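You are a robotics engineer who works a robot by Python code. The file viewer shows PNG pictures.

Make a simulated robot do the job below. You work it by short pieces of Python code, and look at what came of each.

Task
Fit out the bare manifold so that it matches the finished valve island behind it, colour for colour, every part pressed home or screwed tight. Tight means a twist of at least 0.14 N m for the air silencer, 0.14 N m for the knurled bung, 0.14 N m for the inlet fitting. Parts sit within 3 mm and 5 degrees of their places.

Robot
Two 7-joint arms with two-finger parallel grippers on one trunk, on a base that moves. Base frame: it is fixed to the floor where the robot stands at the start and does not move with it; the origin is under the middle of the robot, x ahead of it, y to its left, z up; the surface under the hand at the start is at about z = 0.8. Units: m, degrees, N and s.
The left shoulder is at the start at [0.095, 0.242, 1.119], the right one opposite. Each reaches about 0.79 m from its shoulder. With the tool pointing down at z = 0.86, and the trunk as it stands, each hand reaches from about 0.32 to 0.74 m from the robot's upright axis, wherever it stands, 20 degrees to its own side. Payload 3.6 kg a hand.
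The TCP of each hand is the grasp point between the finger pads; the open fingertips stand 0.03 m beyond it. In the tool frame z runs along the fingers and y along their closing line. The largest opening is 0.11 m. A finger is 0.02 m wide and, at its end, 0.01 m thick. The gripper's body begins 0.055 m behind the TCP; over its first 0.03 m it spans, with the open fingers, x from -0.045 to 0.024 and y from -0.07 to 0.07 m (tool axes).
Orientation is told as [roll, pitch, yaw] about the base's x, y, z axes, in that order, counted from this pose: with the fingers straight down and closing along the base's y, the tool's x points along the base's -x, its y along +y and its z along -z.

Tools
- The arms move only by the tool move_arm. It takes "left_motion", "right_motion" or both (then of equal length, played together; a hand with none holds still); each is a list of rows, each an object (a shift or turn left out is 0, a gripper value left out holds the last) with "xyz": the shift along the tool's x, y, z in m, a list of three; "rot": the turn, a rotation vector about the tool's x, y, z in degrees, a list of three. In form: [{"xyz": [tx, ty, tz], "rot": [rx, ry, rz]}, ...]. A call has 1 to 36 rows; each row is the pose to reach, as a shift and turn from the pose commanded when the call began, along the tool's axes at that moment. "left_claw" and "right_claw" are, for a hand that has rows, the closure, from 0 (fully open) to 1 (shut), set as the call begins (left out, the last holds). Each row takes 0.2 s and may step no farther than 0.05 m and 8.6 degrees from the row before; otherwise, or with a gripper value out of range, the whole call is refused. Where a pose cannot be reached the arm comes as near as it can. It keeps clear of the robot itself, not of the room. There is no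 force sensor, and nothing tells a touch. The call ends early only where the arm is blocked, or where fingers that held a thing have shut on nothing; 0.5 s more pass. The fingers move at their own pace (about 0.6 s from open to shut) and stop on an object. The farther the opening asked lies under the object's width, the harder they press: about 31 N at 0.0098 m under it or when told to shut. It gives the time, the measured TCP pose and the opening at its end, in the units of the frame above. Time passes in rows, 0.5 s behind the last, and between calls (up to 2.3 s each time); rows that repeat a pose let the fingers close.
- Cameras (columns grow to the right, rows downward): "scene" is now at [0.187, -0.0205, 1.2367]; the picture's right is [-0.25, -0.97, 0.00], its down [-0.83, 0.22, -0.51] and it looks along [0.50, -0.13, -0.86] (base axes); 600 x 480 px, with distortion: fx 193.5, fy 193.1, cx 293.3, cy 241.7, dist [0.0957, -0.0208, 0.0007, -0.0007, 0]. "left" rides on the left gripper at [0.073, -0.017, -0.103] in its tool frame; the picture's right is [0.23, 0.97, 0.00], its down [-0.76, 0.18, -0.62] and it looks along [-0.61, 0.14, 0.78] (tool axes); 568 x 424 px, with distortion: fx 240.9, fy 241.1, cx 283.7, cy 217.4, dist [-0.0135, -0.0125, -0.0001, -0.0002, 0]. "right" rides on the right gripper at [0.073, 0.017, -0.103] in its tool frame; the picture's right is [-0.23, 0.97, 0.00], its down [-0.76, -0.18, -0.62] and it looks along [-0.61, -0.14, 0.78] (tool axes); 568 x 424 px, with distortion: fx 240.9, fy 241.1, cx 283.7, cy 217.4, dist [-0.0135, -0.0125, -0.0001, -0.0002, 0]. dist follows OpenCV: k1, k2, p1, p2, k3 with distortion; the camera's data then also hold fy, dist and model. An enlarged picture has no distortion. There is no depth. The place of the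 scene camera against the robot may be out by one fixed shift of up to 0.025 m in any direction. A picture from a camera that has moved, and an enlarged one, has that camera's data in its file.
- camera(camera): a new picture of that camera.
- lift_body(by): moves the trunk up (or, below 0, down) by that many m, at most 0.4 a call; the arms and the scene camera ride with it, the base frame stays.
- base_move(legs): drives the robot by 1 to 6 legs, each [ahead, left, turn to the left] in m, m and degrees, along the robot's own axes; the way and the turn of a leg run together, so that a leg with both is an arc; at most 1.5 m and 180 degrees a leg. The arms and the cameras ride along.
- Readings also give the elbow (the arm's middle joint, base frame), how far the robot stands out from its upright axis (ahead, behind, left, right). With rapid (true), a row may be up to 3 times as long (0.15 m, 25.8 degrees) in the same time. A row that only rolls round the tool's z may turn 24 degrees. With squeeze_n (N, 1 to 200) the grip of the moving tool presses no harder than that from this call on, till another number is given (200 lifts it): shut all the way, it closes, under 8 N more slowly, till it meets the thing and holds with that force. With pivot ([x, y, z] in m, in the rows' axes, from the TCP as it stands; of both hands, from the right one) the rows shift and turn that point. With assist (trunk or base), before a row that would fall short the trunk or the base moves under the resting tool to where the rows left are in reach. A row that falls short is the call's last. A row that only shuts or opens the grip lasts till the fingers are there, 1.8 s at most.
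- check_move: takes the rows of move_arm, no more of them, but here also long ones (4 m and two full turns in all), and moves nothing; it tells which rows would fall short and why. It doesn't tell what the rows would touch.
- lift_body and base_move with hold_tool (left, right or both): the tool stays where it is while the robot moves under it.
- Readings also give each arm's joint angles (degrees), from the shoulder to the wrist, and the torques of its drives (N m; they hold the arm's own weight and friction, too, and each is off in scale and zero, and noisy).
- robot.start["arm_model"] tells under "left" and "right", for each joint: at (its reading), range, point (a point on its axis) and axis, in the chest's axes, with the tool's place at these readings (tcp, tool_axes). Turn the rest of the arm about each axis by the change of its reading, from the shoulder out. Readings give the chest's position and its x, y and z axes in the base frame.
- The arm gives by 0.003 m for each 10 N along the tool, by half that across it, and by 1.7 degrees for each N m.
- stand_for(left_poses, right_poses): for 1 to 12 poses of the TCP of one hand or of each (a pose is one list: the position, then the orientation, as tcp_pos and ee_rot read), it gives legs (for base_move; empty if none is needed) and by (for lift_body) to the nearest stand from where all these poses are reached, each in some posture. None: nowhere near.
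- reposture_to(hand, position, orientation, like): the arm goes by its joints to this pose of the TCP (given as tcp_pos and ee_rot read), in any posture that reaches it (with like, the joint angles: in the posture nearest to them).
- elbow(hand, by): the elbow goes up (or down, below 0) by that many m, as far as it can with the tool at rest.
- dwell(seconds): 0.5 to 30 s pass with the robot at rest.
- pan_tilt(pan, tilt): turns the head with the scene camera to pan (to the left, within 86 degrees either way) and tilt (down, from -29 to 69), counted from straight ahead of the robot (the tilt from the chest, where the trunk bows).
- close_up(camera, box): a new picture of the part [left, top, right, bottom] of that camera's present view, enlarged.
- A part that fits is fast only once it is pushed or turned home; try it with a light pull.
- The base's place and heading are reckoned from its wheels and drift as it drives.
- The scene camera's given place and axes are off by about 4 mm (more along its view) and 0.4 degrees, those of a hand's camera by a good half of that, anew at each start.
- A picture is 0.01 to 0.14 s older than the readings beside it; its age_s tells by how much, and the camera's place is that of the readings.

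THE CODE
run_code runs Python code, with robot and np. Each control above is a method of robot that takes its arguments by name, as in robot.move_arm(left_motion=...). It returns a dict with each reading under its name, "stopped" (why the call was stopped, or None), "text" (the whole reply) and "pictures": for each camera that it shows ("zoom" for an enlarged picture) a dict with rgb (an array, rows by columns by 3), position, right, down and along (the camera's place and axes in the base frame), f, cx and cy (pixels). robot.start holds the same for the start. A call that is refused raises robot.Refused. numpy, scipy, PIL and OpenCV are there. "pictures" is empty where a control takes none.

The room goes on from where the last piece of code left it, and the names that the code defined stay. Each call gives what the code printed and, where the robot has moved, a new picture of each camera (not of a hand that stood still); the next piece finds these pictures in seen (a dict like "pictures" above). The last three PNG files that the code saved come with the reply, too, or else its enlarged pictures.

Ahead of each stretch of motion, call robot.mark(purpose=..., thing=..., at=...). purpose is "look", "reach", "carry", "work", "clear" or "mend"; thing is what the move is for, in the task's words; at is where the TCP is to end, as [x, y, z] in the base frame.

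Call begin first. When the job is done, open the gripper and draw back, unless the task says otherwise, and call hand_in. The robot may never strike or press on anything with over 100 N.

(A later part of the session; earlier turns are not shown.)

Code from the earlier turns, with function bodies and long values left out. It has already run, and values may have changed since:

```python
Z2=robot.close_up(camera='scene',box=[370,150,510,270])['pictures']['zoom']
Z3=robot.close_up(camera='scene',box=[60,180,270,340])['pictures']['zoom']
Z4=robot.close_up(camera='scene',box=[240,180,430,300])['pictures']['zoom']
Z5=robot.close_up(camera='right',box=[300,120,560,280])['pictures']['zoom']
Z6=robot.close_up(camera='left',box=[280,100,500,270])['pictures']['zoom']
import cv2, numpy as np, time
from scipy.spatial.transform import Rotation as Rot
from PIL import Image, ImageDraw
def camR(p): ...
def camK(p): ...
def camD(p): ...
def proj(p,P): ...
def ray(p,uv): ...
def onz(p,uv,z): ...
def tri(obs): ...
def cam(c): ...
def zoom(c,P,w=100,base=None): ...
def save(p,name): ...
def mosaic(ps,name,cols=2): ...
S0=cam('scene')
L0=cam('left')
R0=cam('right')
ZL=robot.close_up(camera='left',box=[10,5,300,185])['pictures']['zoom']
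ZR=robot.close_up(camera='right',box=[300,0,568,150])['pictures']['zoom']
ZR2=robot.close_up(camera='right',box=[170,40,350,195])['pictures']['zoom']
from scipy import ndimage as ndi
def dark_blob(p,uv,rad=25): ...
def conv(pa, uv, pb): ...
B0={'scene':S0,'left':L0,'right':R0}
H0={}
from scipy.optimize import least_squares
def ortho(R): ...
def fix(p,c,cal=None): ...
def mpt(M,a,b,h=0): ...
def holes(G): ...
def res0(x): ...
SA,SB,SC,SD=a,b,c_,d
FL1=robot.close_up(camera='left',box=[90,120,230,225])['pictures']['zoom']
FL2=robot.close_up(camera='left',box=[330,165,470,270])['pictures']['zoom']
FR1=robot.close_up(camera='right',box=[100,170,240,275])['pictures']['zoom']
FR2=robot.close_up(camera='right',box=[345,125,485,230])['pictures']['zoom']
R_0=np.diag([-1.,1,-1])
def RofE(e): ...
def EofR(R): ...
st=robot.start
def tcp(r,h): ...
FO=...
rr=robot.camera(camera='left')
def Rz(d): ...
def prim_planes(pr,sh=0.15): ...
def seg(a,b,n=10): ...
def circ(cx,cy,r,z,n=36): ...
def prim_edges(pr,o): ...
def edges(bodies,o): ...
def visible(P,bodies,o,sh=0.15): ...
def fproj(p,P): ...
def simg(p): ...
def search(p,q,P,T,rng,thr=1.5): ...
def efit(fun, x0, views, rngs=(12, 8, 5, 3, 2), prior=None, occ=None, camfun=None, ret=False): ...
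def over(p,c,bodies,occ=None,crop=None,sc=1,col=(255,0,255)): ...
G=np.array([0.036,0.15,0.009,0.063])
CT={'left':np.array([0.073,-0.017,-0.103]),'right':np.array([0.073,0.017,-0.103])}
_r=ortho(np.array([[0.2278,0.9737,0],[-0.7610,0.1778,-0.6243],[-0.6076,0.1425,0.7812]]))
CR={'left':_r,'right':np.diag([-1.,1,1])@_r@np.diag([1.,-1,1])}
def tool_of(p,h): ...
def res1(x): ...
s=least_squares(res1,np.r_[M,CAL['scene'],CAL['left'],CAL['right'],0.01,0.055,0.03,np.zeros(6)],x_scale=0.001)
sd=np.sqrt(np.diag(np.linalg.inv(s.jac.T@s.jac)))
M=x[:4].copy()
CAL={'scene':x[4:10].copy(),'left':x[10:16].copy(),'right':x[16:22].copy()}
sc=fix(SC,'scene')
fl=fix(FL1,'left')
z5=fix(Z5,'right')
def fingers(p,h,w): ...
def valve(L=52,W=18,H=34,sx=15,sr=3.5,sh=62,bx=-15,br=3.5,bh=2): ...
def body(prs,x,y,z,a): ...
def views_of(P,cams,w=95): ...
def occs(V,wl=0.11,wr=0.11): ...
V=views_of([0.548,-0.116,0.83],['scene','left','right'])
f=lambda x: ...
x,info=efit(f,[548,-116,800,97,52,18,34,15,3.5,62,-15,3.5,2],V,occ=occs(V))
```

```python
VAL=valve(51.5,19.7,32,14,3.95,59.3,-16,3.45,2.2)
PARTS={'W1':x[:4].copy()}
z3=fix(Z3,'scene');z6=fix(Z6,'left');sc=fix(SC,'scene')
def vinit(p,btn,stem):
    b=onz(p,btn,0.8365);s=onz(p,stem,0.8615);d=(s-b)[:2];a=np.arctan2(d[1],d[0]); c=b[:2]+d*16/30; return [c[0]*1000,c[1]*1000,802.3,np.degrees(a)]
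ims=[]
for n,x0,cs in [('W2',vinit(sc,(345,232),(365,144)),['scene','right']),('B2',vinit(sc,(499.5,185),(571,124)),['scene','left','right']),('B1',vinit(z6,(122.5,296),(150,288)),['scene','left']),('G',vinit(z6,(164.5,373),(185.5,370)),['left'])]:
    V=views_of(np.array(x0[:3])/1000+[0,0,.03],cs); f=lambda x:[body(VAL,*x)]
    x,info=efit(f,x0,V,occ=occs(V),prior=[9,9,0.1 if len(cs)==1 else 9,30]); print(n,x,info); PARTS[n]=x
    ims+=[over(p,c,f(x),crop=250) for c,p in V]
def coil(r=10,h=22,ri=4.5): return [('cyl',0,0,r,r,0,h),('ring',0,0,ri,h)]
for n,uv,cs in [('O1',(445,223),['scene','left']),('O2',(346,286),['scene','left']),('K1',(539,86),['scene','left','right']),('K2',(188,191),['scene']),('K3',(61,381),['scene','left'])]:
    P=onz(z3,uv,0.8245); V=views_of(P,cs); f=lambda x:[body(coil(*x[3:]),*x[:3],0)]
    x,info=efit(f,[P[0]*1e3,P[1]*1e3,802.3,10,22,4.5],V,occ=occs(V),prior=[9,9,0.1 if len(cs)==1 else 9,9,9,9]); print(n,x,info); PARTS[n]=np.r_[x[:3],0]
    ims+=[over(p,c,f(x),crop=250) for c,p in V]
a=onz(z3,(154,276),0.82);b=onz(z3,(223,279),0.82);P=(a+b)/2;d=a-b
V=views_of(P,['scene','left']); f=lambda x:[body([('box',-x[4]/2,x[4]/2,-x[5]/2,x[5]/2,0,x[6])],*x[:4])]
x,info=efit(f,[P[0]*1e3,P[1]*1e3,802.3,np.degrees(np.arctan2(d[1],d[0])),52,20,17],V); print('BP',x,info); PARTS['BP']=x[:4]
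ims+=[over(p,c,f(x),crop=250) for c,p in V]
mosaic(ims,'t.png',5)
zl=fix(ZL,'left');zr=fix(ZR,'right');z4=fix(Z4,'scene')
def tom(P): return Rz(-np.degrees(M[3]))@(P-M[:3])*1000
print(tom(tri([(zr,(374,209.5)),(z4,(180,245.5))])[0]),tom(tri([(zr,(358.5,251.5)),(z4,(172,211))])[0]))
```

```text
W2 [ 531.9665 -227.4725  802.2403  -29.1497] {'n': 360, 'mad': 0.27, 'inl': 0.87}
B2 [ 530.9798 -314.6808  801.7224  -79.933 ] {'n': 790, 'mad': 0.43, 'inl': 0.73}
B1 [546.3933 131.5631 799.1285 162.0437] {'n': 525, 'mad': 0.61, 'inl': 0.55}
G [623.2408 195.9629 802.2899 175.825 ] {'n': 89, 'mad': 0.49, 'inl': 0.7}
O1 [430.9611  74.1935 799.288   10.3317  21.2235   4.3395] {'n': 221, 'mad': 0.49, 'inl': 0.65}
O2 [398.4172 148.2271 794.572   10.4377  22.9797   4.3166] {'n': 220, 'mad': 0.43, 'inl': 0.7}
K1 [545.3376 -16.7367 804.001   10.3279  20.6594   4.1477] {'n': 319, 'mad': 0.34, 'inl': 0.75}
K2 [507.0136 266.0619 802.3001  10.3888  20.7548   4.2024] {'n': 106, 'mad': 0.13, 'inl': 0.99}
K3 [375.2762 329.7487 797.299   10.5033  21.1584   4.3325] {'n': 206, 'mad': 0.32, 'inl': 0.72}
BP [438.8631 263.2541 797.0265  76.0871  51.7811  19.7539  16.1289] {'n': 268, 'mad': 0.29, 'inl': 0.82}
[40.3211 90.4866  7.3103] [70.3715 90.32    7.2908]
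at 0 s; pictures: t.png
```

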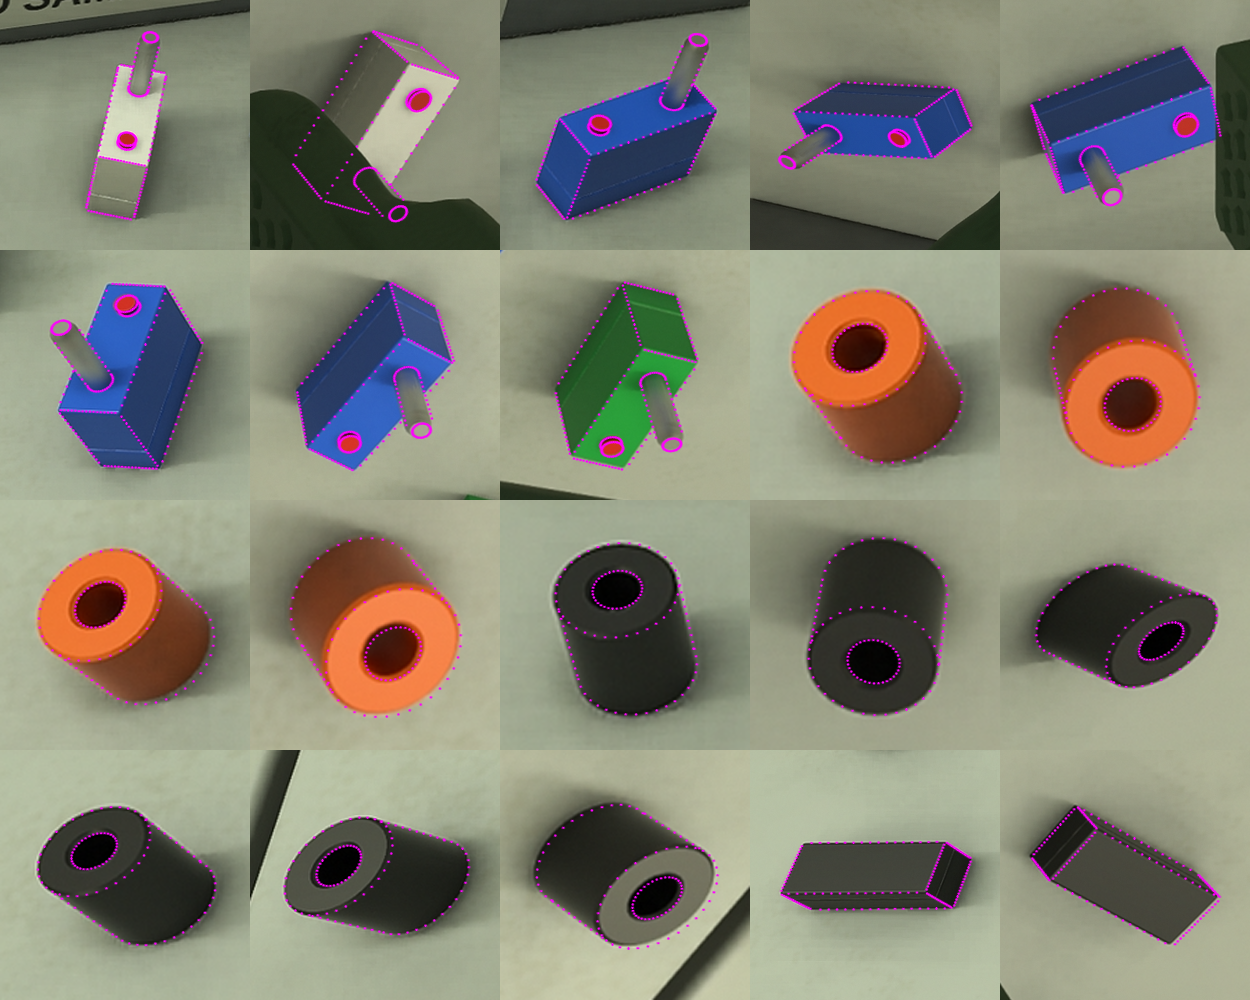

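```python
z2=fix(Z2,'scene');zr2=fix(ZR2,'right')
tops={'bung':((180,129),(365.5,358)),'inlet':((268,104),(282.5,382)),'sil1':((240,171),(352,291)),'sil2':((323,159),(259,305)),
'FB1':((280.5,273),(332.5,164)),'FY1':((338.5,263.5),(266.5,177.5)),'FB2':((395,254.5),(201.5,189)),'FY2':((326,340),(315.5,64)),'FR':((385,330),(244,79)),'FY3':((444,319.5),(173.5,94))}
TOP={}
for n,(a,b) in tops.items():
    TOP[n],e=tri([(z2,a),(zr2,b)]); print(n,TOP[n],e)
print('tray',tri([(z2,(122,123)),(zr2,(403,380))]),tri([(z2,(485,362)),(zr2,(124,46))]))
def fitting(r=7,h=20,rc=6.3,hc=14,ri=3): return [('cyl',0,0,r,r,0,hc,'bs'),('cyl',0,0,rc,rc,hc,h,'t'),('ring',0,0,ri,h)]
def plug(r=7,h=20): return [('cyl',0,0,r,r,0,h)]
def sil(af=19,hh=11,r0=8.5,r1=6,h=38): return [('hex',af,0,hh),('cyl',0,0,r0,r1,hh,h)]
def inlet(af=19,hh=14,r0=7.5,r1=8,h=32,ri=4.5): return [('hex',af,0,hh),('cyl',0,0,r0,r0,hh,h-5,'bs'),('cyl',0,0,r1,r1,h-3,h,'tb'),('ring',0,0,ri,h)]
ims=[]
for n in tops:
    P=TOP[n]; V=views_of(P,['scene','right']); zb=818
    h=P[2]*1000-zb
    if n=='bung': mod,d0=plug,[14,h]
    elif n=='FR': mod,d0=plug,[7,h]
    elif n=='inlet': mod,d0=inlet,[19,14,7.5,8,h,4.5]
    elif n[0]=='s': mod,d0=sil,[19,11,8.5,6,h]
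    else: mod,d0=fitting,[7,h,6.3,14,3]
    f=lambda x:[body(mod(*x[4:]),*x[:4])]
    best=None
    for a0 in ([0,20,40] if mod in(sil,inlet) else [0]):
        x,info=efit(f,[P[0]*1e3,P[1]*1e3,zb,a0]+d0,V,prior=[9,9,9,30]+[3]*len(d0),rngs=(8,6,4,3,2))
        if best is None or info['n']*info['inl']>best[1]['n']*best[1]['inl']: best=(x,info)
    x,info=best; print(n,x.round(1),info); PARTS[n]=x[:4].copy()
    ims+=[over(p,c,f(x),crop=250) for c,p in V]
mosaic(ims,'t.png',4)
```

```text
bung [ 0.5219 -0.4449  0.8347] [0.0012 0.0012]
inlet [ 0.5193 -0.5051  0.8473] [0.0003 0.0003]
sil1 [ 0.4625 -0.4417  0.8543] [0. 0.]
sil2 [ 0.4587 -0.5018  0.8536] [0.0005 0.0005]
FB1 [ 0.3926 -0.437   0.8362] [0.0005 0.0005]
FY1 [ 0.3905 -0.4769  0.8362] [0.0001 0.0001]
FB2 [ 0.3879 -0.5167  0.836 ] [0.0002 0.0002]
FY2 [ 0.3426 -0.4339  0.836 ] [0.0004 0.0004]
FR [ 0.3405 -0.4737  0.8351] [0.0003 0.0003]
FY3 [ 0.3383 -0.5139  0.8347] [0.0003 0.0003]
tray (array([ 0.5529, -0.423 ,  0.8194]), array([0.0003, 0.0003])) (array([ 0.3118, -0.5355,  0.8192]), array([0.0001, 0.0001]))
bung [ 523.2 -445.8  818.7    9.5   14.3   16.1] {'n': 141, 'mad': 0.3, 'inl': 0.86}
inlet [ 519.7 -505.9  817.7   -3.6   22.6   14.     9.     9.1   30.3    4.9] {'n': 383, 'mad': 0.13, 'inl': 0.9}
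sil1 [ 463.2 -442.   818.1   -3.6   21.8   11.7   10.     7.    35.8] {'n': 324, 'mad': 0.23, 'inl': 0.92}
sil2 [ 459.6 -502.   818.1   -3.6   21.8   11.7   10.     7.    35.8] {'n': 316, 'mad': 0.25, 'inl': 0.92}
FB1 [ 393.2 -437.1  818.3   -0.     7.2   17.5    6.4   14.     3. ] {'n': 216, 'mad': 0.28, 'inl': 0.86}
FY1 [ 390.8 -477.7  818.3   -0.3    7.6   16.9    6.5   14.     3. ] {'n': 220, 'mad': 0.43, 'inl': 0.75}
FB2 [ 388.5 -517.4  817.8   -0.7    7.3   17.5    6.5   14.     3. ] {'n': 219, 'mad': 0.36, 'inl': 0.78}
FY2 [ 343.  -434.5  818.4   -9.8    7.6   16.9    7.5   14.     2.8] {'n': 209, 'mad': 0.41, 'inl': 0.67}
FR [ 340.7 -474.6  818.2    5.1    7.6   16.3] {'n': 123, 'mad': 0.5, 'inl': 0.61}
FY3 [ 338.4 -514.5  818.3    0.4    7.6   17.2    6.6   14.     2.9] {'n': 215, 'mad': 0.34, 'inl': 0.67}
at 0 s; pictures: t.png
```

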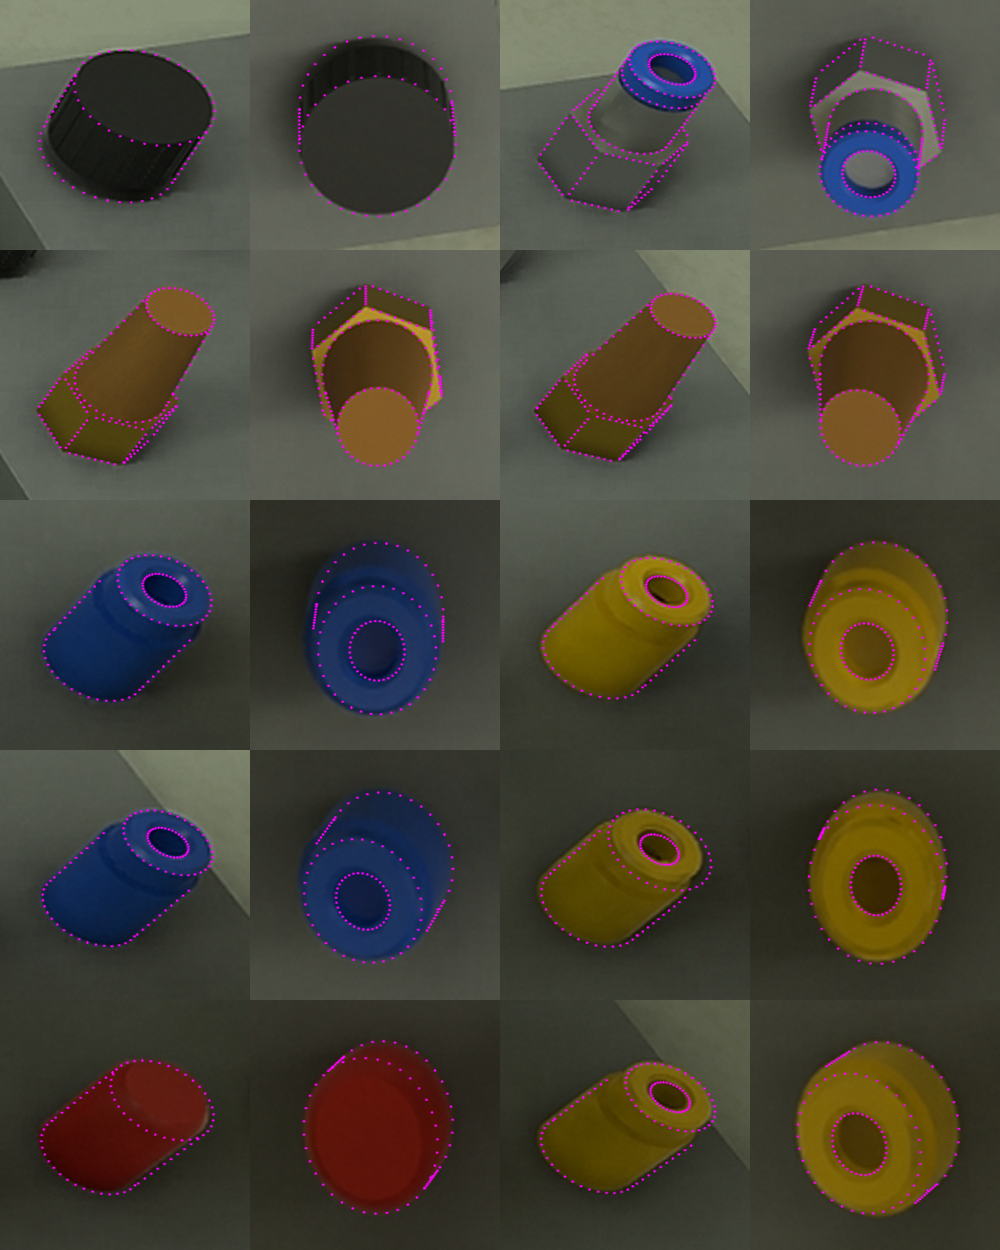

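```python
def mani(a0=-18,a1=90,hl=175,rs=4.5,rb=6,pr=3,ph=7.3,pa=40,pb=70,pt=2,th=24,box='t'):
    prs=[('box',a0,a1,-hl,hl,-th,0,box)]
    for n,(a,b) in holes(G).items(): prs.append(('ring',a*1e3,b*1e3,rs if n[0]=='h' else rb,0))
    for i in range(6):
        for a in(pa,pb): prs+=[('cyl',a,90-36*i,pr,pr,0,ph-1.5,'bs'),('cyl',a,90-36*i,pr,pt,ph-1.5,ph,'t')]
    return prs
V=[]
for b in(-.13,0,.13): V+=views_of(mpt(M,.035,b),['scene','left','right'],w=130)
f=lambda x:[body(mani(*x[4:]),*x[:4])]
x,info=efit(f,[*M[:3]*1e3,np.degrees(M[3]),-20,88,175,4.5,6,3,7.3,40,70,2],V,occ=occs(V),rngs=(12,8,4,2)); print(x,info); MD=x[4:].copy()
mosaic([over(p,c,f(x)) for c,p in V[:3]+V[6:]],'t.png',3)
SIL=sil(22,12,10,7,36);INL=inlet(22.6,14,9,9,30.3,5);BUNG=plug(14.2,16);COIL=coil(10.4,21,4.3);FIT=fitting(7.4,17.5,6.5,13,3);PLUG=plug(7.5,17);BPL=[('box',-25.8,25.8,-9.85,9.85,0,16)]
def sample(x):
    t=np.array(x[:3])/1e3;R=Rz(x[3]); B=[([('box',MD[0],MD[1],-MD[2],MD[2],-24,0,'t')],t,R)]
    def put(prs,a,b,h,an=0): B.append((prs,t+R@np.array([a,b,h])/1e3,R@Rz(an)))
    for i in(0,4,5): put(VAL,x[4],90-36*i,x[5]); put(COIL,x[4]+14,90-36*i,x[6])
    put(BPL,x[4],-18,x[5])
    for i in(0,2,4,5): put(FIT,0,90-36*i,x[7])
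    put(BUNG,9,150,x[8]);put(SIL,63,150,x[9],x[11]);put(SIL,63,-150,x[9],x[12]);put(INL,9,-150,x[10],x[13])
    return B
sa=fix(SA,'scene');sb=fix(SB,'scene')
for z in(0.88,0.89,0.9):
    p1=onz(sa,(290,282),z);p6=onz(sb,(323,263),z);print(z,p1,p6,np.linalg.norm(p1-p6))
```

```text
[ 362.6349 -185.3204  832.445    -3.4615  -18.9316   90.9284  174.6579    3.9732    5.1646    2.9018    8.0247   40.9657   70.9707    1.9691] {'n': 6970, 'mad': 0.41, 'inl': 0.72}
0.88 [ 0.6756 -0.1185  0.88  ] [ 0.665  -0.3083  0.88  ] 0.1901268228904275
0.89 [ 0.6615 -0.1159  0.89  ] [ 0.6513 -0.3003  0.89  ] 0.18463445441160767
0.9 [ 0.6474 -0.1134  0.9   ] [ 0.6375 -0.2923  0.9   ] 0.17914208593278774
at 0 s; pictures: t.png
```

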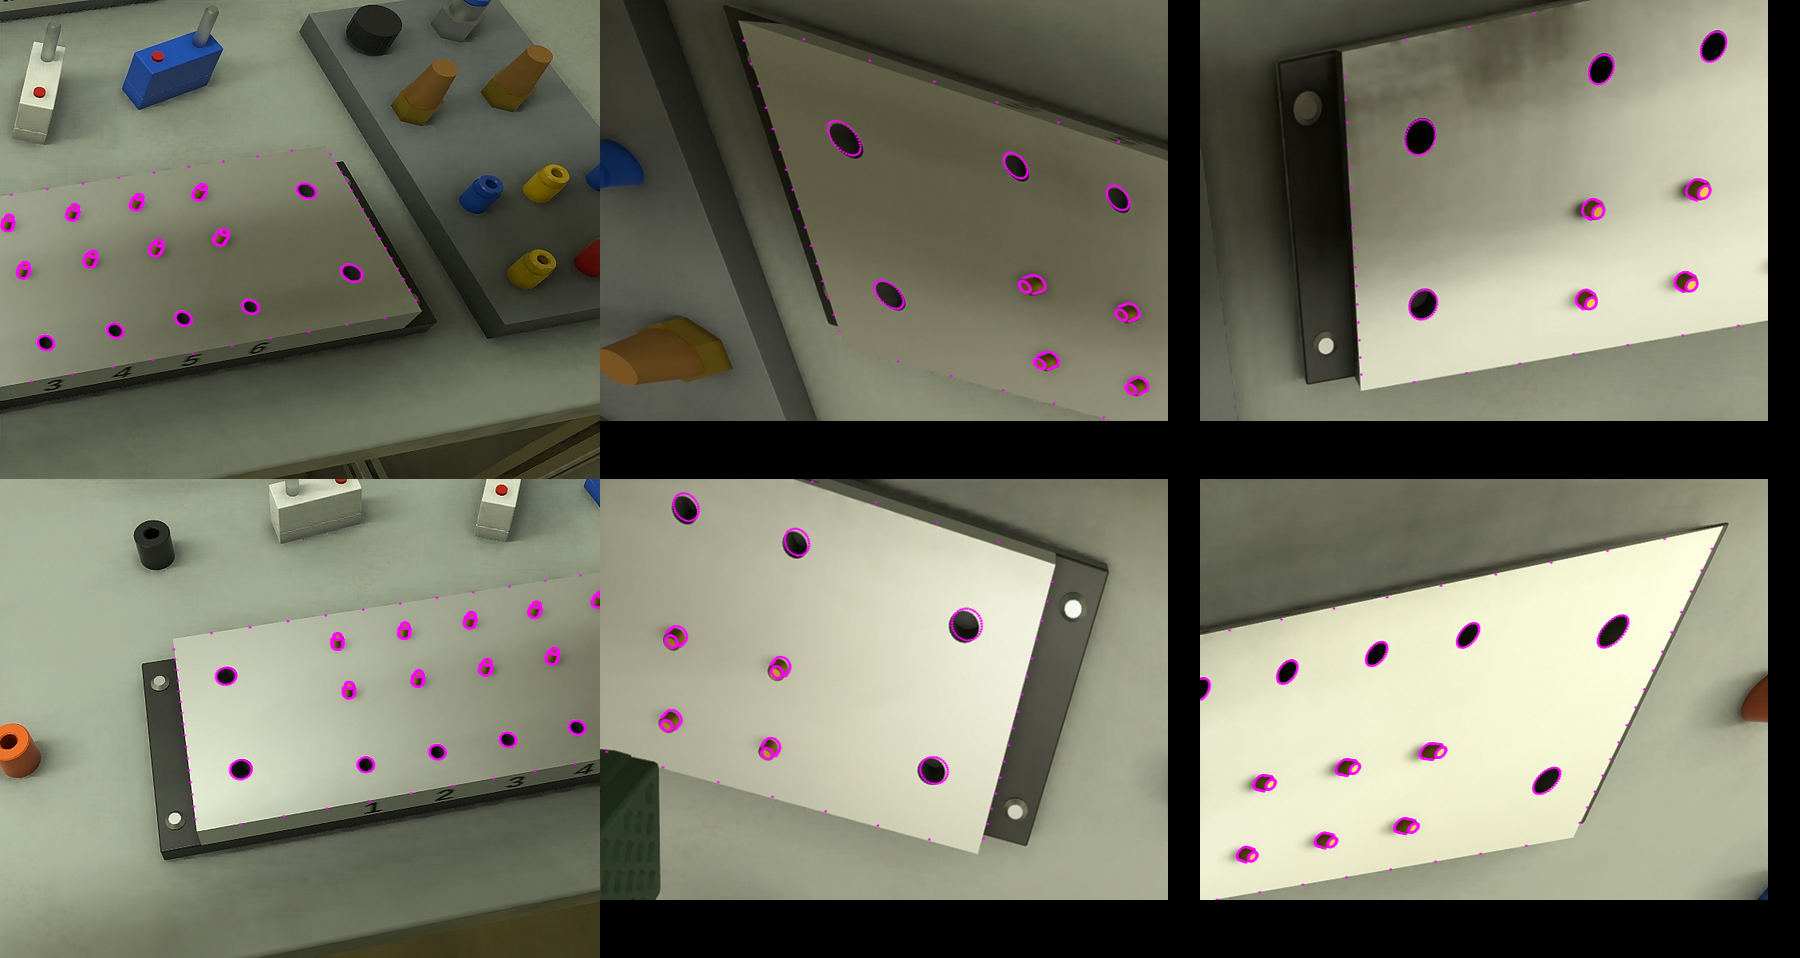

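```python
MANI=mani(-19,91,175,4.0,5.2,2.9,8,41,71,2)
V=[('scene',SA),('scene',SB)]
x,info=efit(sample,[643.5,-203.5,880.5,-3.5,56,0,32,0,0,0,0,0,0,0],V,prior=[9,9,9,2,3,3,3,3,3,3,3,30,30,30],rngs=(8,6,4,3,2)); print(x.round(2),info)
mosaic([over(p,c,sample(x),sc=1.5) for c,p in V],'t.png',2)
AM=robot.start['arm_model']
def fk(h,q,chest=None,full=False):
    m=AM[h]; R=np.eye(3); t=np.zeros(3); pts=[];axs=[]
    for i in range(7):
        ax=np.array(m['axis'][i]);ax/=np.linalg.norm(ax);p=np.array(m['point'][i]); pts.append(R@p+t);axs.append(R@ax)
        Ri=Rot.from_rotvec(ax*np.radians(q[i]-m['at'][i])).as_matrix(); t=t+R@(p-Ri@p); R=R@Ri
    P=R@np.array(m['tcp'])+t; RT=R@ortho(np.array(m['tool_axes']).T)
    c0,cR=chest or CH
    if full: return cR@P+c0,cR@RT,np.array(pts)@cR.T+c0,np.array(axs)@cR.T
    return cR@P+c0,cR@RT
CH=(np.array(st['chest position']),ortho(np.array(st['chest axes']).T))
for h in('left','right'):
    P,R,pts,axs=fk(h,st[h+'_joint angles'],full=True); print(h,P,EofR(R)); print(pts);print(axs)
def rel(t0,R0,t,R): return {'xyz':[float(v) for v in R0.T@(t-t0)],'rot':[float(v) for v in Rot.from_matrix(R0.T@R).as_rotvec(degrees=True)]}
t0,R0_=tcp(st,'left')
for yaw in(-18,72,-108,162):
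    r=robot.check_move(left_motion=[rel(t0,R0_,np.array([0.546,0.131,0.85]),RofE([0,0,yaw]))]); print(yaw,r)
```

```text
[ 642.58 -202.85  882.06   -3.49   55.93   -0.55   32.32   -0.44    0.65   -0.22   -0.24    0.5    -0.37    0.05] {'n': 2338, 'mad': 0.28, 'inl': 0.86}
left [ 0.3475 -0.0096  1.1089] [0.0565 0.0245 0.078 ]
[[ 0.0948  0.1728  1.1183]
 [ 0.0948  0.2408  1.1183]
 [ 0.1666  0.2609  1.1751]
 [ 0.3396  0.2793  1.3102]
 [ 0.3578  0.1848  1.3186]
 [ 0.3476 -0.0098  1.299 ]
 [ 0.3475 -0.0098  1.2439]]
[[ 0.     -1.     -0.    ]
 [-0.6204  0.      0.7843]
 [-0.766  -0.2146 -0.6059]
 [ 0.6114  0.0477 -0.7899]
 [ 0.0522  0.9936  0.1004]
 [-0.7132  0.4903  0.501 ]
 [ 0.0004 -0.001   1.    ]]
right [ 0.3773 -0.427   1.1417] [-0.0304  0.0134 -0.0645]
[[ 0.0948 -0.1746  1.1184]
 [ 0.0948 -0.2426  1.1184]
 [ 0.1798 -0.2114  1.1421]
 [ 0.3833 -0.1634  1.2117]
 [ 0.3996 -0.2468  1.2579]
 [ 0.3774 -0.4268  1.3317]
 [ 0.3774 -0.4269  1.2768]]
[[ 0.     -1.     -0.    ]
 [ 0.2696 -0.     -0.963 ]
 [ 0.9077  0.3337  0.2542]
 [ 0.3786 -0.3909 -0.8389]
 [-0.1135 -0.9192  0.3771]
 [ 0.3498 -0.7924 -0.4998]
 [-0.0002 -0.0006 -1.    ]]
-18 {'stopped': None, 'text': 'every row is in reach', 'every row is in reach': '', 'pictures': {}}
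72 {'stopped': None, 'text': 'every row is in reach', 'every row is in reach': '', 'pictures': {}}
-108 {'stopped': None, 'text': 'every row is in reach', 'every row is in reach': '', 'pictures': {}}
162 {'stopped': None, 'text': 'left hand would fall short: row 1 (row 1: joint 3, 7 at its end (1 is at the shoulder); short by 0.119 m and 54.0 degrees; another posture of the arm reaches the last pose; with assist the robot looks for a place from which the rows are in reach)', 'left hand would fall short': 'row 1 (row 1: joint 3, 7 at its end (1 is at the shoulder); short by 0.119 m and 54.0 degrees; another posture of the arm reaches the last pose; with assist the robot looks for a place from which the rows are in reach)', 'pictures': {}}
at 0 s; pictures: scene, t.png
```

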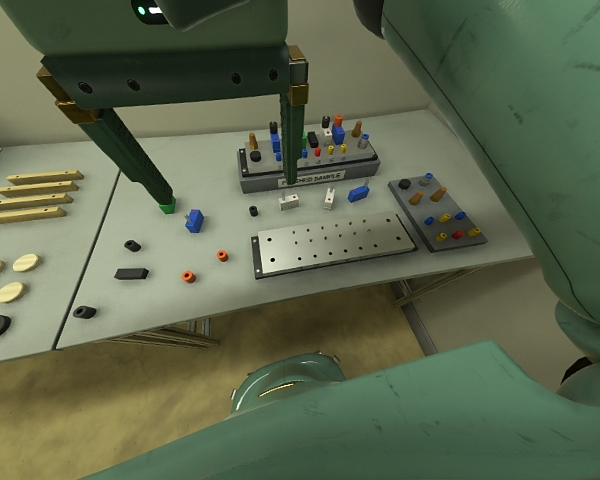

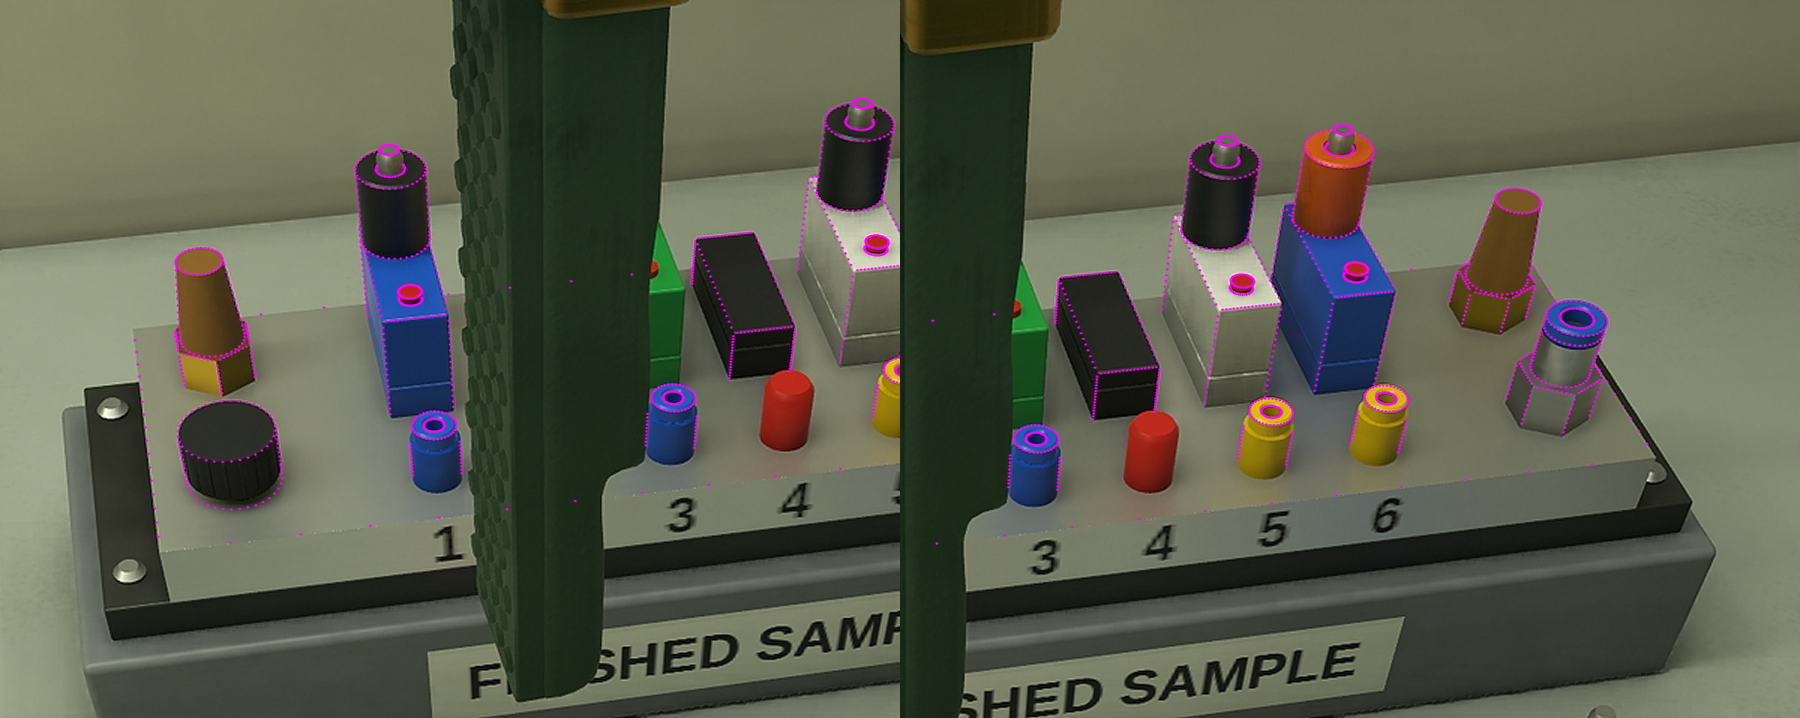

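```python
def ik(h,q0,t,R,it=60):
    q=np.array(q0,float); rg=np.array(AM[h]['range']); mid=rg.mean(1); half=(rg[:,1]-rg[:,0])/2
    for k in range(it):
        P,RT,pts,axs=fk(h,q,full=True)
        e=np.r_[t-P,Rot.from_matrix(R@RT.T).as_rotvec()*0.2]
        J=np.vstack([np.cross(axs,P-pts).T,axs.T*0.2]); Ji=J.T@np.linalg.inv(J@J.T+1e-5*np.eye(6))
        g=-((q-mid)/half)**5*0.03
        dq=Ji@e+(np.eye(7)-Ji@J)@g; dq*=min(1,0.15/abs(dq).max()); q=np.clip(q+np.degrees(dq),rg[:,0],rg[:,1])
    P,RT,pts,axs=fk(h,q,full=True); return q,np.linalg.norm(P-t),pts[3]
M=np.array([0.3629,-0.1855,0.832,np.radians(-3.5)])
for h,lst in [('left',[('BP',[.436,.26,.835]),('B1',[.544,.13,.843]),('G',[.623,.196,.843]),('W1',[.548,-.115,.843]),('K3',[.373,.327,.836]),('s1',mpt(M,.056,.09,.04)),('s4',mpt(M,.056,-.018,.033)),('c5',mpt(M,.07,-.054,.066)),('c6',mpt(M,.07,-.09,.066))]),
 ('right',[('W2',[.532,-.227,.843]),('B2',[.531,-.315,.843]),('s5',mpt(M,.056,-.054,.04)),('h1',mpt(M,0,.09,.033)),('h6',mpt(M,0,-.09,.033)),('FL',mpt(M,.009,.15,.033)),('BL',mpt(M,.063,.15,.033)),('FR',mpt(M,.009,-.15,.033)),('inl',[.52,-.506,.85]),('FY3',[.338,-.514,.85]),('O1',[.43,.074,.836]),('K1',[.545,-.017,.836])])]:
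    for n,P in lst:
        q,e,el=ik(h,st[h+'_joint angles'],np.array(P),RofE([0,0,0]),200); print(h,n,q.round(0),round(e,4),el)
print(robot.stand_for(left_poses=[[*mpt(M,.056,-.018,.025),0,0,-3.5],[.623,.196,.843,0,0,176],[.436,.26,.835,0,0,76]],right_poses=[[*mpt(M,.009,.15,.033),0,0,0],[*mpt(M,0,.09,.025),0,0,0],[.52,-.506,.85,0,0,0],[.43,.074,.836,0,0,86]])['text'])
```

```text
left BP [ 89.  59. -92. 119. 107. -98.  91.] 0.0 [0.2736 0.4945 1.0744]
left B1 [  92.   29.  -91.   89.  113. -101.   92.] 0.0 [0.3781 0.3647 1.0671]
left G [  89.   26.  -82.   65.  112. -105.   72.] 0.0 [0.3807 0.3527 1.0552]
left W1 [  88.  -18.  -82.   41.  106. -106.   92.] 0.0 [0.3748 0.1161 1.053 ]
left K3 [ 84.  77. -90. 130. 104. -95.  83.] 0.0 [0.186  0.5391 1.0879]
left s1 [  99.   -5.  -97.   87.  118. -100.  122.] 0.0 [0.403  0.1871 1.0996]
left s4 [  91.  -23.  -89.   57.  113. -108.  118.] 0.0326 [0.3651 0.0919 1.0633]
left c5 [  96.  -23.  -88.   44.  118. -109.  114.] 0.1166 [0.3691 0.092  1.089 ]
left c6 [  96.  -23.  -88.   35.  117. -109.  111.] 0.1888 [0.3691 0.092  1.0893]
right W2 [ 52. -23.  27.  96.  62. 164.  75.] 0.042 [ 0.3007 -0.133   0.9092]
right B2 [ 60. -23.  44.  95.  69. 149.  73.] 0.0099 [ 0.328  -0.1394  0.9363]
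right s5 [ 50. -23.  34. 131.  30. 164.  41.] 0.1666 [ 0.2951 -0.1357  0.9024]
right h1 [ 22. -23.  -8. 130.  14. 164.  60.] 0.2046 [ 0.1716 -0.1171  0.8417]
right h6 [ 48. -23.  39. 142.  31. 164.  29.] 0.1468 [ 0.2851 -0.1376  0.8927]
right FL [ 20. -23. -13. 121.  13. 164.  70.] 0.2262 [ 0.161  -0.1146  0.8401]
right BL [ 35. -23.   0. 116.   9. 164.  70.] 0.2775 [ 0.2312 -0.1208  0.8639]
right FR [ 55. -23.  53. 135.  40. 164.  24.] 0.0822 [ 0.3107 -0.1421  0.9147]
right inl [ 83.  -4.  77.  77.  72. 118.  71.] 0.0 [ 0.3924 -0.2469  1.0202]
right FY3 [ 89.  -7.  94. 115.  69. 110.  37.] 0.0 [ 0.399  -0.231   1.0441]
right O1 [ 26. -23. -10. 101.  22. 164.  90.] 0.304 [ 0.1922 -0.116   0.8488]
right K1 [ 51. -23. -13.  75.  95. 164. 125.] 0.0037 [ 0.2958 -0.1147  0.9149]
legs: [[0.075, -0.075, 0.0]]
by: 0.1
at 0 s; pictures: scene
```

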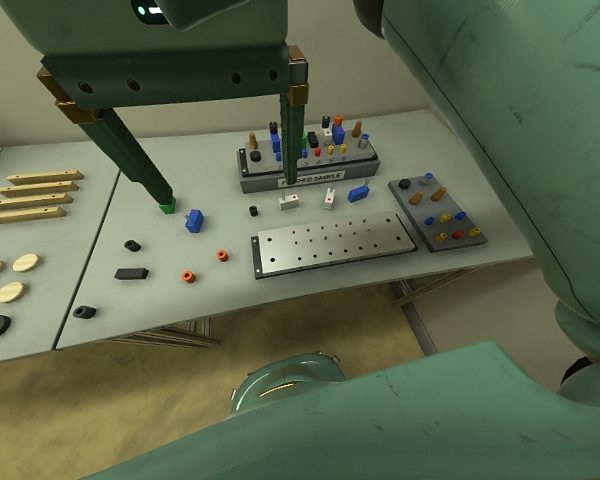

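```python
def ik(h,q0,t,R,w=0.01):
    rg=np.array(AM[h]['range']); mid=rg.mean(1); half=(rg[:,1]-rg[:,0])/2
    def r(q):
        P,RT=fk(h,q); return np.r_[(t-P)*10,Rot.from_matrix(R@RT.T).as_rotvec()*3,w*((q-mid)/half)**3]
    s=least_squares(r,np.clip(q0,rg[:,0]+.1,rg[:,1]-.1),bounds=(rg[:,0],rg[:,1])); q=s.x
    P,RT,pts,axs=fk(h,q,full=True); return q,np.linalg.norm(P-t),pts[3]
for n,P in [('s3',mpt(M,.056,.018,.033)),('s4',mpt(M,.056,-.018,.025)),('s4hi',mpt(M,.056,-.018,.11)),('c5',mpt(M,.07,-.054,.066)),('c6',mpt(M,.07,-.09,.066)),('W1',[.548,-.115,.843])]:
    q,e,el=ik('left',st['left_joint angles'],np.array(P),RofE([0,0,0])); print(n,q.round(0),round(e,4),el, robot.check_move(left_motion=[rel(t0,R0_,np.array(P),RofE([0,0,-3.5]))])['text'])
for q0 in([100,20,-92,110,118,-100,110],[100,20,-92,110,-118,100,0]):
  for n,P in [('start',st['right_tcp_pos']),('W2',[.532,-.227,.843]),('B2',[.531,-.315,.843]),('s5',mpt(M,.056,-.054,.04)),('h1',mpt(M,0,.09,.033)),('h6',mpt(M,0,-.09,.033)),('FL',mpt(M,.009,.15,.033)),('BL',mpt(M,.063,.15,.033)),('FR',mpt(M,.009,-.15,.033)),('inl',[.52,-.506,.85]),('FY3',[.338,-.514,.85]),('O1',[.43,.074,.836]),('K1',[.545,-.017,.836])]:
    q,e,el=ik('right',q0,np.array(P),RofE([0,0,0])); print(n,q.round(0),round(e,4),el)
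```

```text
s3 [  92.  -18.  -91.   69.  114. -108.  122.] 0.0 [0.3772 0.1151 1.0663] left hand would fall short: row 1 (row 1: the arm would meet the other arm; short by 0.226 m and 2.0 degrees; another posture of the arm reaches the last pose; with assist the robot looks for a place from which the rows are in reach)
s4 [  90.  -23.  -90.   62.  111. -106.  119.] 0.0103 [0.3641 0.0919 1.0587] left hand would fall short: row 1 (row 1: the arm would meet the other arm; short by 0.255 m and 2.0 degrees; no clear posture reaches the last pose from here; it does with the base -0.071 m ahead and -0.071 to the left; it does with the tool turned by [-15.0, 1.0, 0.0] degrees about the base axes; with assist the robot looks for a place from which the rows are in reach)
s4hi [ 105.  -23.  -90.   64.  127. -108.  121.] 0.0094 [0.3704 0.0919 1.13  ] left hand would fall short: row 1 (row 1: the arm would meet the other arm; short by 0.199 m and 2.0 degrees; no clear posture reaches the last pose from here; it does with the base -0.071 m ahead and -0.071 to the left; it does with the tool turned by [-10.0, 11.0, 0.0] degrees about the base axes; with assist the robot looks for a place from which the rows are in reach)
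c5 [  97.  -23.  -90.   63.  116. -103.  118.] 0.0368 [0.3694 0.0919 1.0928] left hand would fall short: row 1 (row 1: the arm would meet the other arm; short by 0.257 m and 2.0 degrees; no clear posture reaches the last pose from here; it does with the base 0.0 m ahead and -0.1 to the left; it does with the tool turned by [-30.0, 2.0, 0.0] degrees about the base axes; with assist the robot looks for a place from which the rows are in reach)
c6 [ 97. -23. -90.  64. 114. -99. 117.] 0.0621 [0.3693 0.0919 1.0917] left hand would fall short: row 1 (row 1: the arm would meet the other arm; short by 0.283 m and 3.0 degrees; no clear posture reaches the last pose from here; it does with the base 0.0 m ahead and -0.1 to the left; it does with the tool turned by [-30.0, 2.0, 0.0] degrees about the base axes; with assist the robot looks for a place from which the rows are in reach)
W1 [  88.  -18.  -82.   41.  106. -107.   92.] 0.0 [0.3746 0.116  1.0524] every row is in reach
start [ 170.   76. -130.  109.  164. -139.   85.] 0.0261 [ 0.1496 -0.5392  1.2035]
W2 [  87.   43.  -84.   96.  111. -105.   85.] 0.0 [ 0.3334 -0.4362  1.0567]
B2 [  84.   54.  -79.   95.  112. -104.   73.] 0.0 [ 0.2928 -0.4777  1.0574]
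s5 [  92.   59.  -89.  126.  114. -104.  100.] 0.0 [ 0.2765 -0.4957  1.0848]
h1 [ 100.   31. -101.  128.  111.  -98.  127.] 0.0 [ 0.3755 -0.381   1.1031]
h6 [  83.   71.  -84.  138.  110. -105.  100.] 0.0 [ 0.2181 -0.5279  1.0786]
FL [ 101.   20. -102.  118.  113.  -96.  128.] 0.0 [ 0.3982 -0.3204  1.1082]
BL [  98.   20.  -97.  108.  114. -100.  119.] 0.0 [ 0.3965 -0.3239  1.094 ]
FR [  71.   81.  -71.  134.  110. -102.   85.] 0.0 [ 0.1663 -0.546   1.0865]
inl [  75.   67.  -65.   77.  113. -105.   41.] 0.0 [ 0.2316 -0.5186  1.0612]
FY3 [ 44. 104. -57. 115. 112. -75.  36.] 0.0 [ 0.0817 -0.5515  1.1692]
O1 [  91.   -0.  -94.   89.  111. -103.  122.] 0.0 [ 0.4002 -0.2125  1.0548]
K1 [  88.   10.  -86.   75.  110. -106.   99.] 0.0 [ 0.3983 -0.2659  1.0438]
start [ 170.   71. -131.  120. -109.  125. -172.] 0.0748 [ 0.1579 -0.5312  1.2229]
W2 [ 106.   42. -111.   96. -114.   85. -151.] 0.0 [ 0.3463 -0.4295  1.124 ]
B2 [ 106.   53. -111.   94. -114.   85. -163.] 0.0 [ 0.3061 -0.474   1.1222]
s5 [ 107.   58. -108.  126. -123.   93. -140.] 0.0 [ 0.2838 -0.4925  1.1262]
h1 [ 108.   30. -110.  128. -122.   88. -107.] 0.0 [ 0.3792 -0.3725  1.1389]
h6 [ 101.   71. -103.  138. -131.   97. -141.] 0.0 [ 0.2252 -0.5273  1.108 ]
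FL [ 109.   18. -109.  118. -117.   86. -105.] 0.0 [ 0.3995 -0.3113  1.1435]
BL [ 108.   18. -108.  108. -114.   86. -116.] 0.0 [ 0.3992 -0.3136  1.1414]
FR [  93.   81.  -94.  134. -130.   98. -156.] 0.0 [ 0.1702 -0.5464  1.1037]
inl [ 130.   62. -147.   90. -101.   66. -172.] 0.0302 [ 0.2461 -0.5119  1.1712]
FY3 [  -1.  122.  -32.  118.  -90.   42. -172.] 0.0101 [ 0.1528 -0.5155  1.2612]
O1 [ 102.   -2. -107.   89. -115.   87. -115.] 0.0 [ 0.4054 -0.2024  1.1085]
K1 [ 102.    8. -108.   75. -110.   86. -139.] 0.0 [ 0.4077 -0.2575  1.1102]
at 0 s; pictures: scene
```

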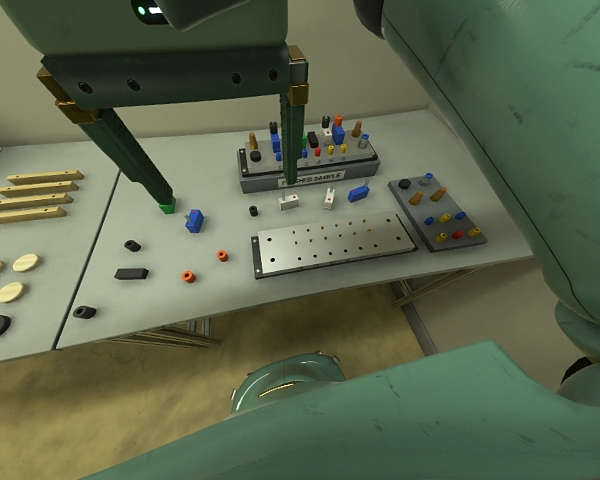

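```python
s0=fix(S0,'scene');r0=fix(R0,'right')
for n,uv,z in [('skirt',(426,355),0),('skirt2',(402,310),0),('leg',(395,303),0),('legL',(220,343),0),('tableBR',(428,110),.802),('table edge',(530,257),.802),('table edge',(300,295),.802),('table edge',(58,349),.802),('base',(300,356),.2)]: print(n,onz(s0,uv,z))
print(onz(r0,(78,52),.802),onz(r0,(200,270),.802),onz(r0,(193,5),0))
a=robot.close_up(camera='scene',box=[200,230,520,480])['pictures']['zoom'];b=robot.close_up(camera='scene',box=[330,0,600,216])['pictures']['zoom'];c=robot.close_up(camera='right',box=[0,0,300,224])['pictures']['zoom']
mosaic([a,b,c],'t.png',3)
```

```text
skirt [ 0.0467 -0.728   0.    ]
skirt2 [ 0.2745 -0.7333  0.    ]
leg [ 0.3199 -0.7154  0.    ]
legL [0.3686 0.324  0.    ]
tableBR [ 0.8856 -0.7646  0.802 ]
table edge [ 0.2596 -0.6109  0.802 ]
table edge [ 0.2977 -0.0782  0.802 ]
table edge [0.3215 0.3609 0.802 ]
base [ 0.1948 -0.073   0.2   ]
[ 0.2579 -0.7246  0.802 ] [ 0.7857 -0.7659  0.802 ] [ 0.1556 -0.7371  0.    ]
at 0 s; pictures: t.png
```

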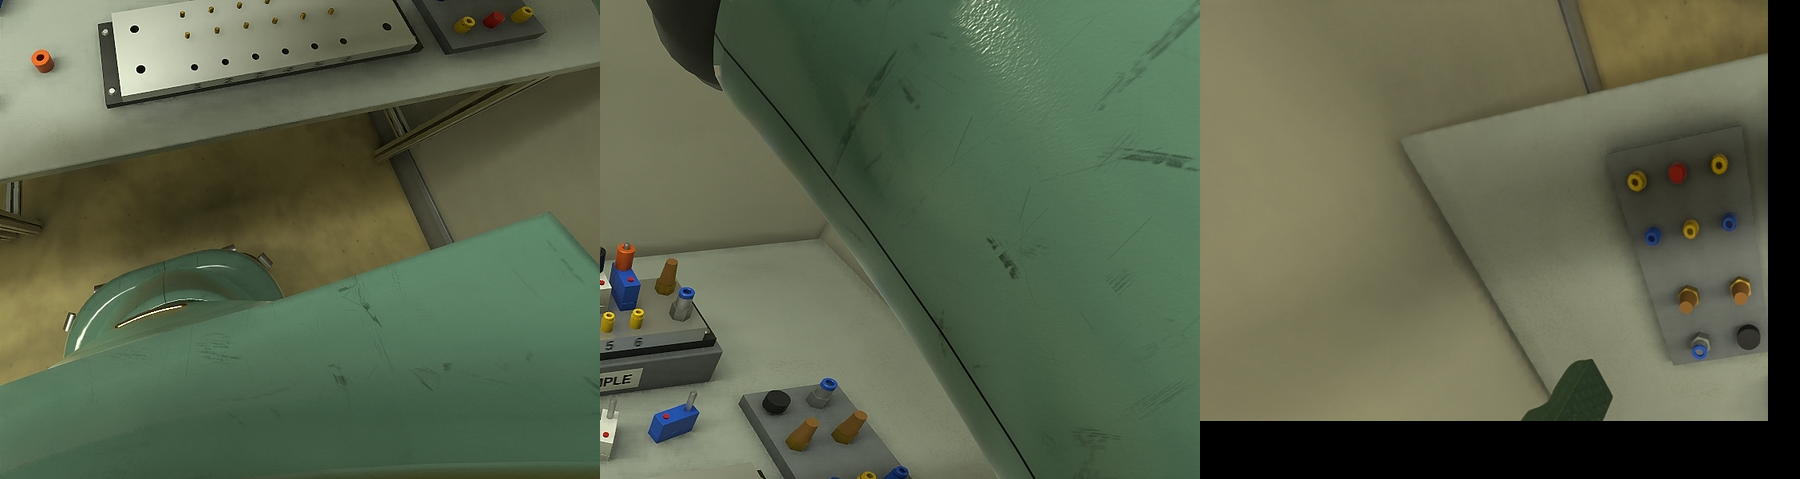

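```python
qs=np.array(st['right_joint angles']);Ps=fk('right',qs)[0]
def dev(q1):
    P1=fk('right',q1)[0];o=[]
    for s in np.linspace(0,1,30):
        P,R,pts,_=fk('right',qs+(q1-qs)*s,full=True); u=np.clip((P-Ps)@(P1-Ps)/((P1-Ps)@(P1-Ps)),0,1)
        o.append([np.linalg.norm(P-Ps-u*(P1-Ps)),-min(P[1],pts[:,1].min()),-P[2],-pts[3,2],P[0]])
    return np.max(o,0)
for P in([.5,-.37,.95],[.59,-.35,.93],[.62,-.33,1.0],[.45,-.37,1.0]):
  for q0 in([100,20,-92,110,118,-100,110],[100,20,-92,110,-118,100,0]):
    q,e,el=ik('right',q0,np.array(P),RofE([0,0,0])); print(P,q.round(0),round(e,4),dev(q))
tr,Rr=tcp(st,'right')
for P in([.59,-.35,.9],[.45,-.2,.9],[.38,0.04,.87]): print(robot.check_move(right_motion=[rel(tr,Rr,np.array(P),RofE([0,0,0]))])['text'])
print(robot.check_move(right_motion=[rel(tr,Rr,np.array(P),RofE([0,0,0])) for P in([.59,-.35,.9],[.6,-.2,.9],[.55,-.0,.9],[.38,0.04,.87],[.42,-.26,.87],[.45,-.4,.86])])['text'])
```

```text
[0.5, -0.37, 0.95] [ 102.   66.  -86.  101.  129. -115.   74.] 0.0 [ 0.534   0.5509 -0.95   -1.1208  0.5958]
[0.5, -0.37, 0.95] [ 146.   54. -147.  102.  -91.   81. -172.] 0.0004 [ 0.4657  0.4856 -0.9498 -1.2117  0.5094]
[0.59, -0.35, 0.93] [  97.   49.  -82.   77.  124. -115.   66.] 0.0 [ 0.5349  0.5467 -0.93   -1.1032  0.6801]
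[0.59, -0.35, 0.93] [ 130.   43. -136.   83.  -90.   79. -172.] 0.0129 [ 0.479   0.4533 -0.9261 -1.2117  0.5835]
[0.62, -0.33, 1.0] [ 107.   40.  -85.   65.  133. -123.   68.] 0.0 [ 0.5747  0.5432 -1.     -1.1431  0.6821]
[0.62, -0.33, 1.0] [ 134.   38. -133.   79.  -90.   86. -172.] 0.0259 [ 0.4861  0.4519 -0.9901 -1.2117  0.601 ]
[0.45, -0.37, 1.0] [ 114.   72.  -90.  112.  140. -122.   82.] 0.0 [ 0.5599  0.5531 -1.     -1.143   0.5325]
[0.45, -0.37, 1.0] [ 159.   62. -147.  112.  -98.   94. -172.] 0.0018 [ 0.4472  0.5118 -0.9992 -1.2117  0.4554]
every row is in reach
right hand would fall short: row 1 (row 1: joint 2, 6 at its end (1 is at the shoulder); short by 0.286 m and 0.0 degrees; another posture of the arm reaches the last pose; with assist the robot looks for a place from which the rows are in reach)
right hand would fall short: row 1 (row 1: joint 2, 6 at its end (1 is at the shoulder); short by 0.498 m and 0.0 degrees; the last pose is in reach with the trunk moved by 0.05 m; with assist the robot looks for a place from which the rows are in reach)
right hand would fall short: row 2, 3, 4, 5, 6 (row 2: joint 2, 6 at its end (1 is at the shoulder); short by 0.01 m and 0.0 degrees; another posture of the arm reaches the last pose; with assist the robot looks for a place from which the rows are in reach)
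at 0 s; pictures: scene
```

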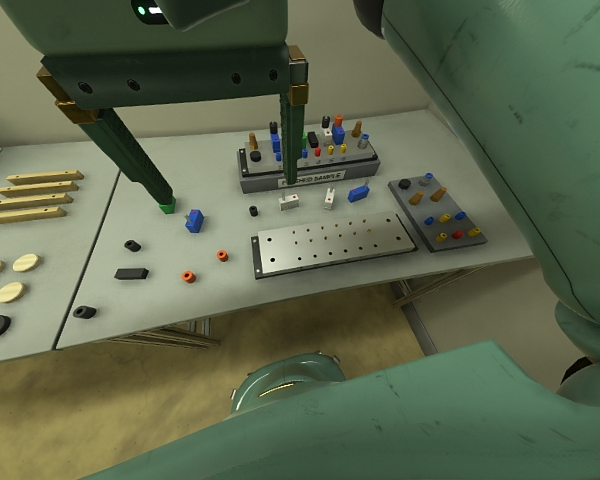

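```python
tgt=[0.463,-0.362,1.0]
qA=ik('right',[100,20,-92,110,118,-100,110],np.array(tgt),RofE([0,0,6.5]))[0];print(qA)
robot.mark(purpose='reach',thing='fittings on the parts tray',at=tgt)
try:
    r=robot.reposture_to(hand='right',position=tgt,orientation=[0,0,6.5],like=[float(v) for v in qA]); print(r['text'])
except robot.Refused as e: print('refused',e)
```

```text
[ 114.0689   69.6199  -91.0762  109.665   139.0694 -121.4228   75.7419]
t: 9.4
left_tcp_pos: [0.3486, -0.009, 1.1106]
left_ee_rot: [0.0, 0.0, 0.0]
left_width: 0.1104
left_joint angles: [140.6, 12.4, -92.8, 108.3, 159.1, -101.6, 124.5]
left_joint torques: [10.58, 1.84, 6.81, -2.68, -0.15, 0.09, 0.04]
left_elbow: [0.3435, 0.2817, 1.3103]
right_tcp_pos: [0.4628, -0.3628, 0.9993]
right_ee_rot: [0.2, -0.2, 6.3]
right_width: 0.1099
right_joint angles: [112.8, 70.0, -89.7, 110.0, 138.9, -121.7, 76.0]
right_joint torques: [13.78, -3.07, 7.11, -1.19, -0.09, 0.07, 0.13]
right_elbow: [0.2279, -0.5256, 1.1409]
trunk travel left (down, up): [-0.236, 0.527]
robot x, y, heading: [0.0006, 0.0009, -0.2]
stands out: [0.513, 0.285, 0.333, 0.591]
chest position: [0.0759, -0.0011, 1.1222]
chest axes: [[0.9775, 0.0, -0.2112], [0.0, 1.0, 0.0002], [0.2112, -0.0002, 0.9775]]
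head pan, tilt: [-14.5, 59.0]
at 9 s; pictures: scene, right
```

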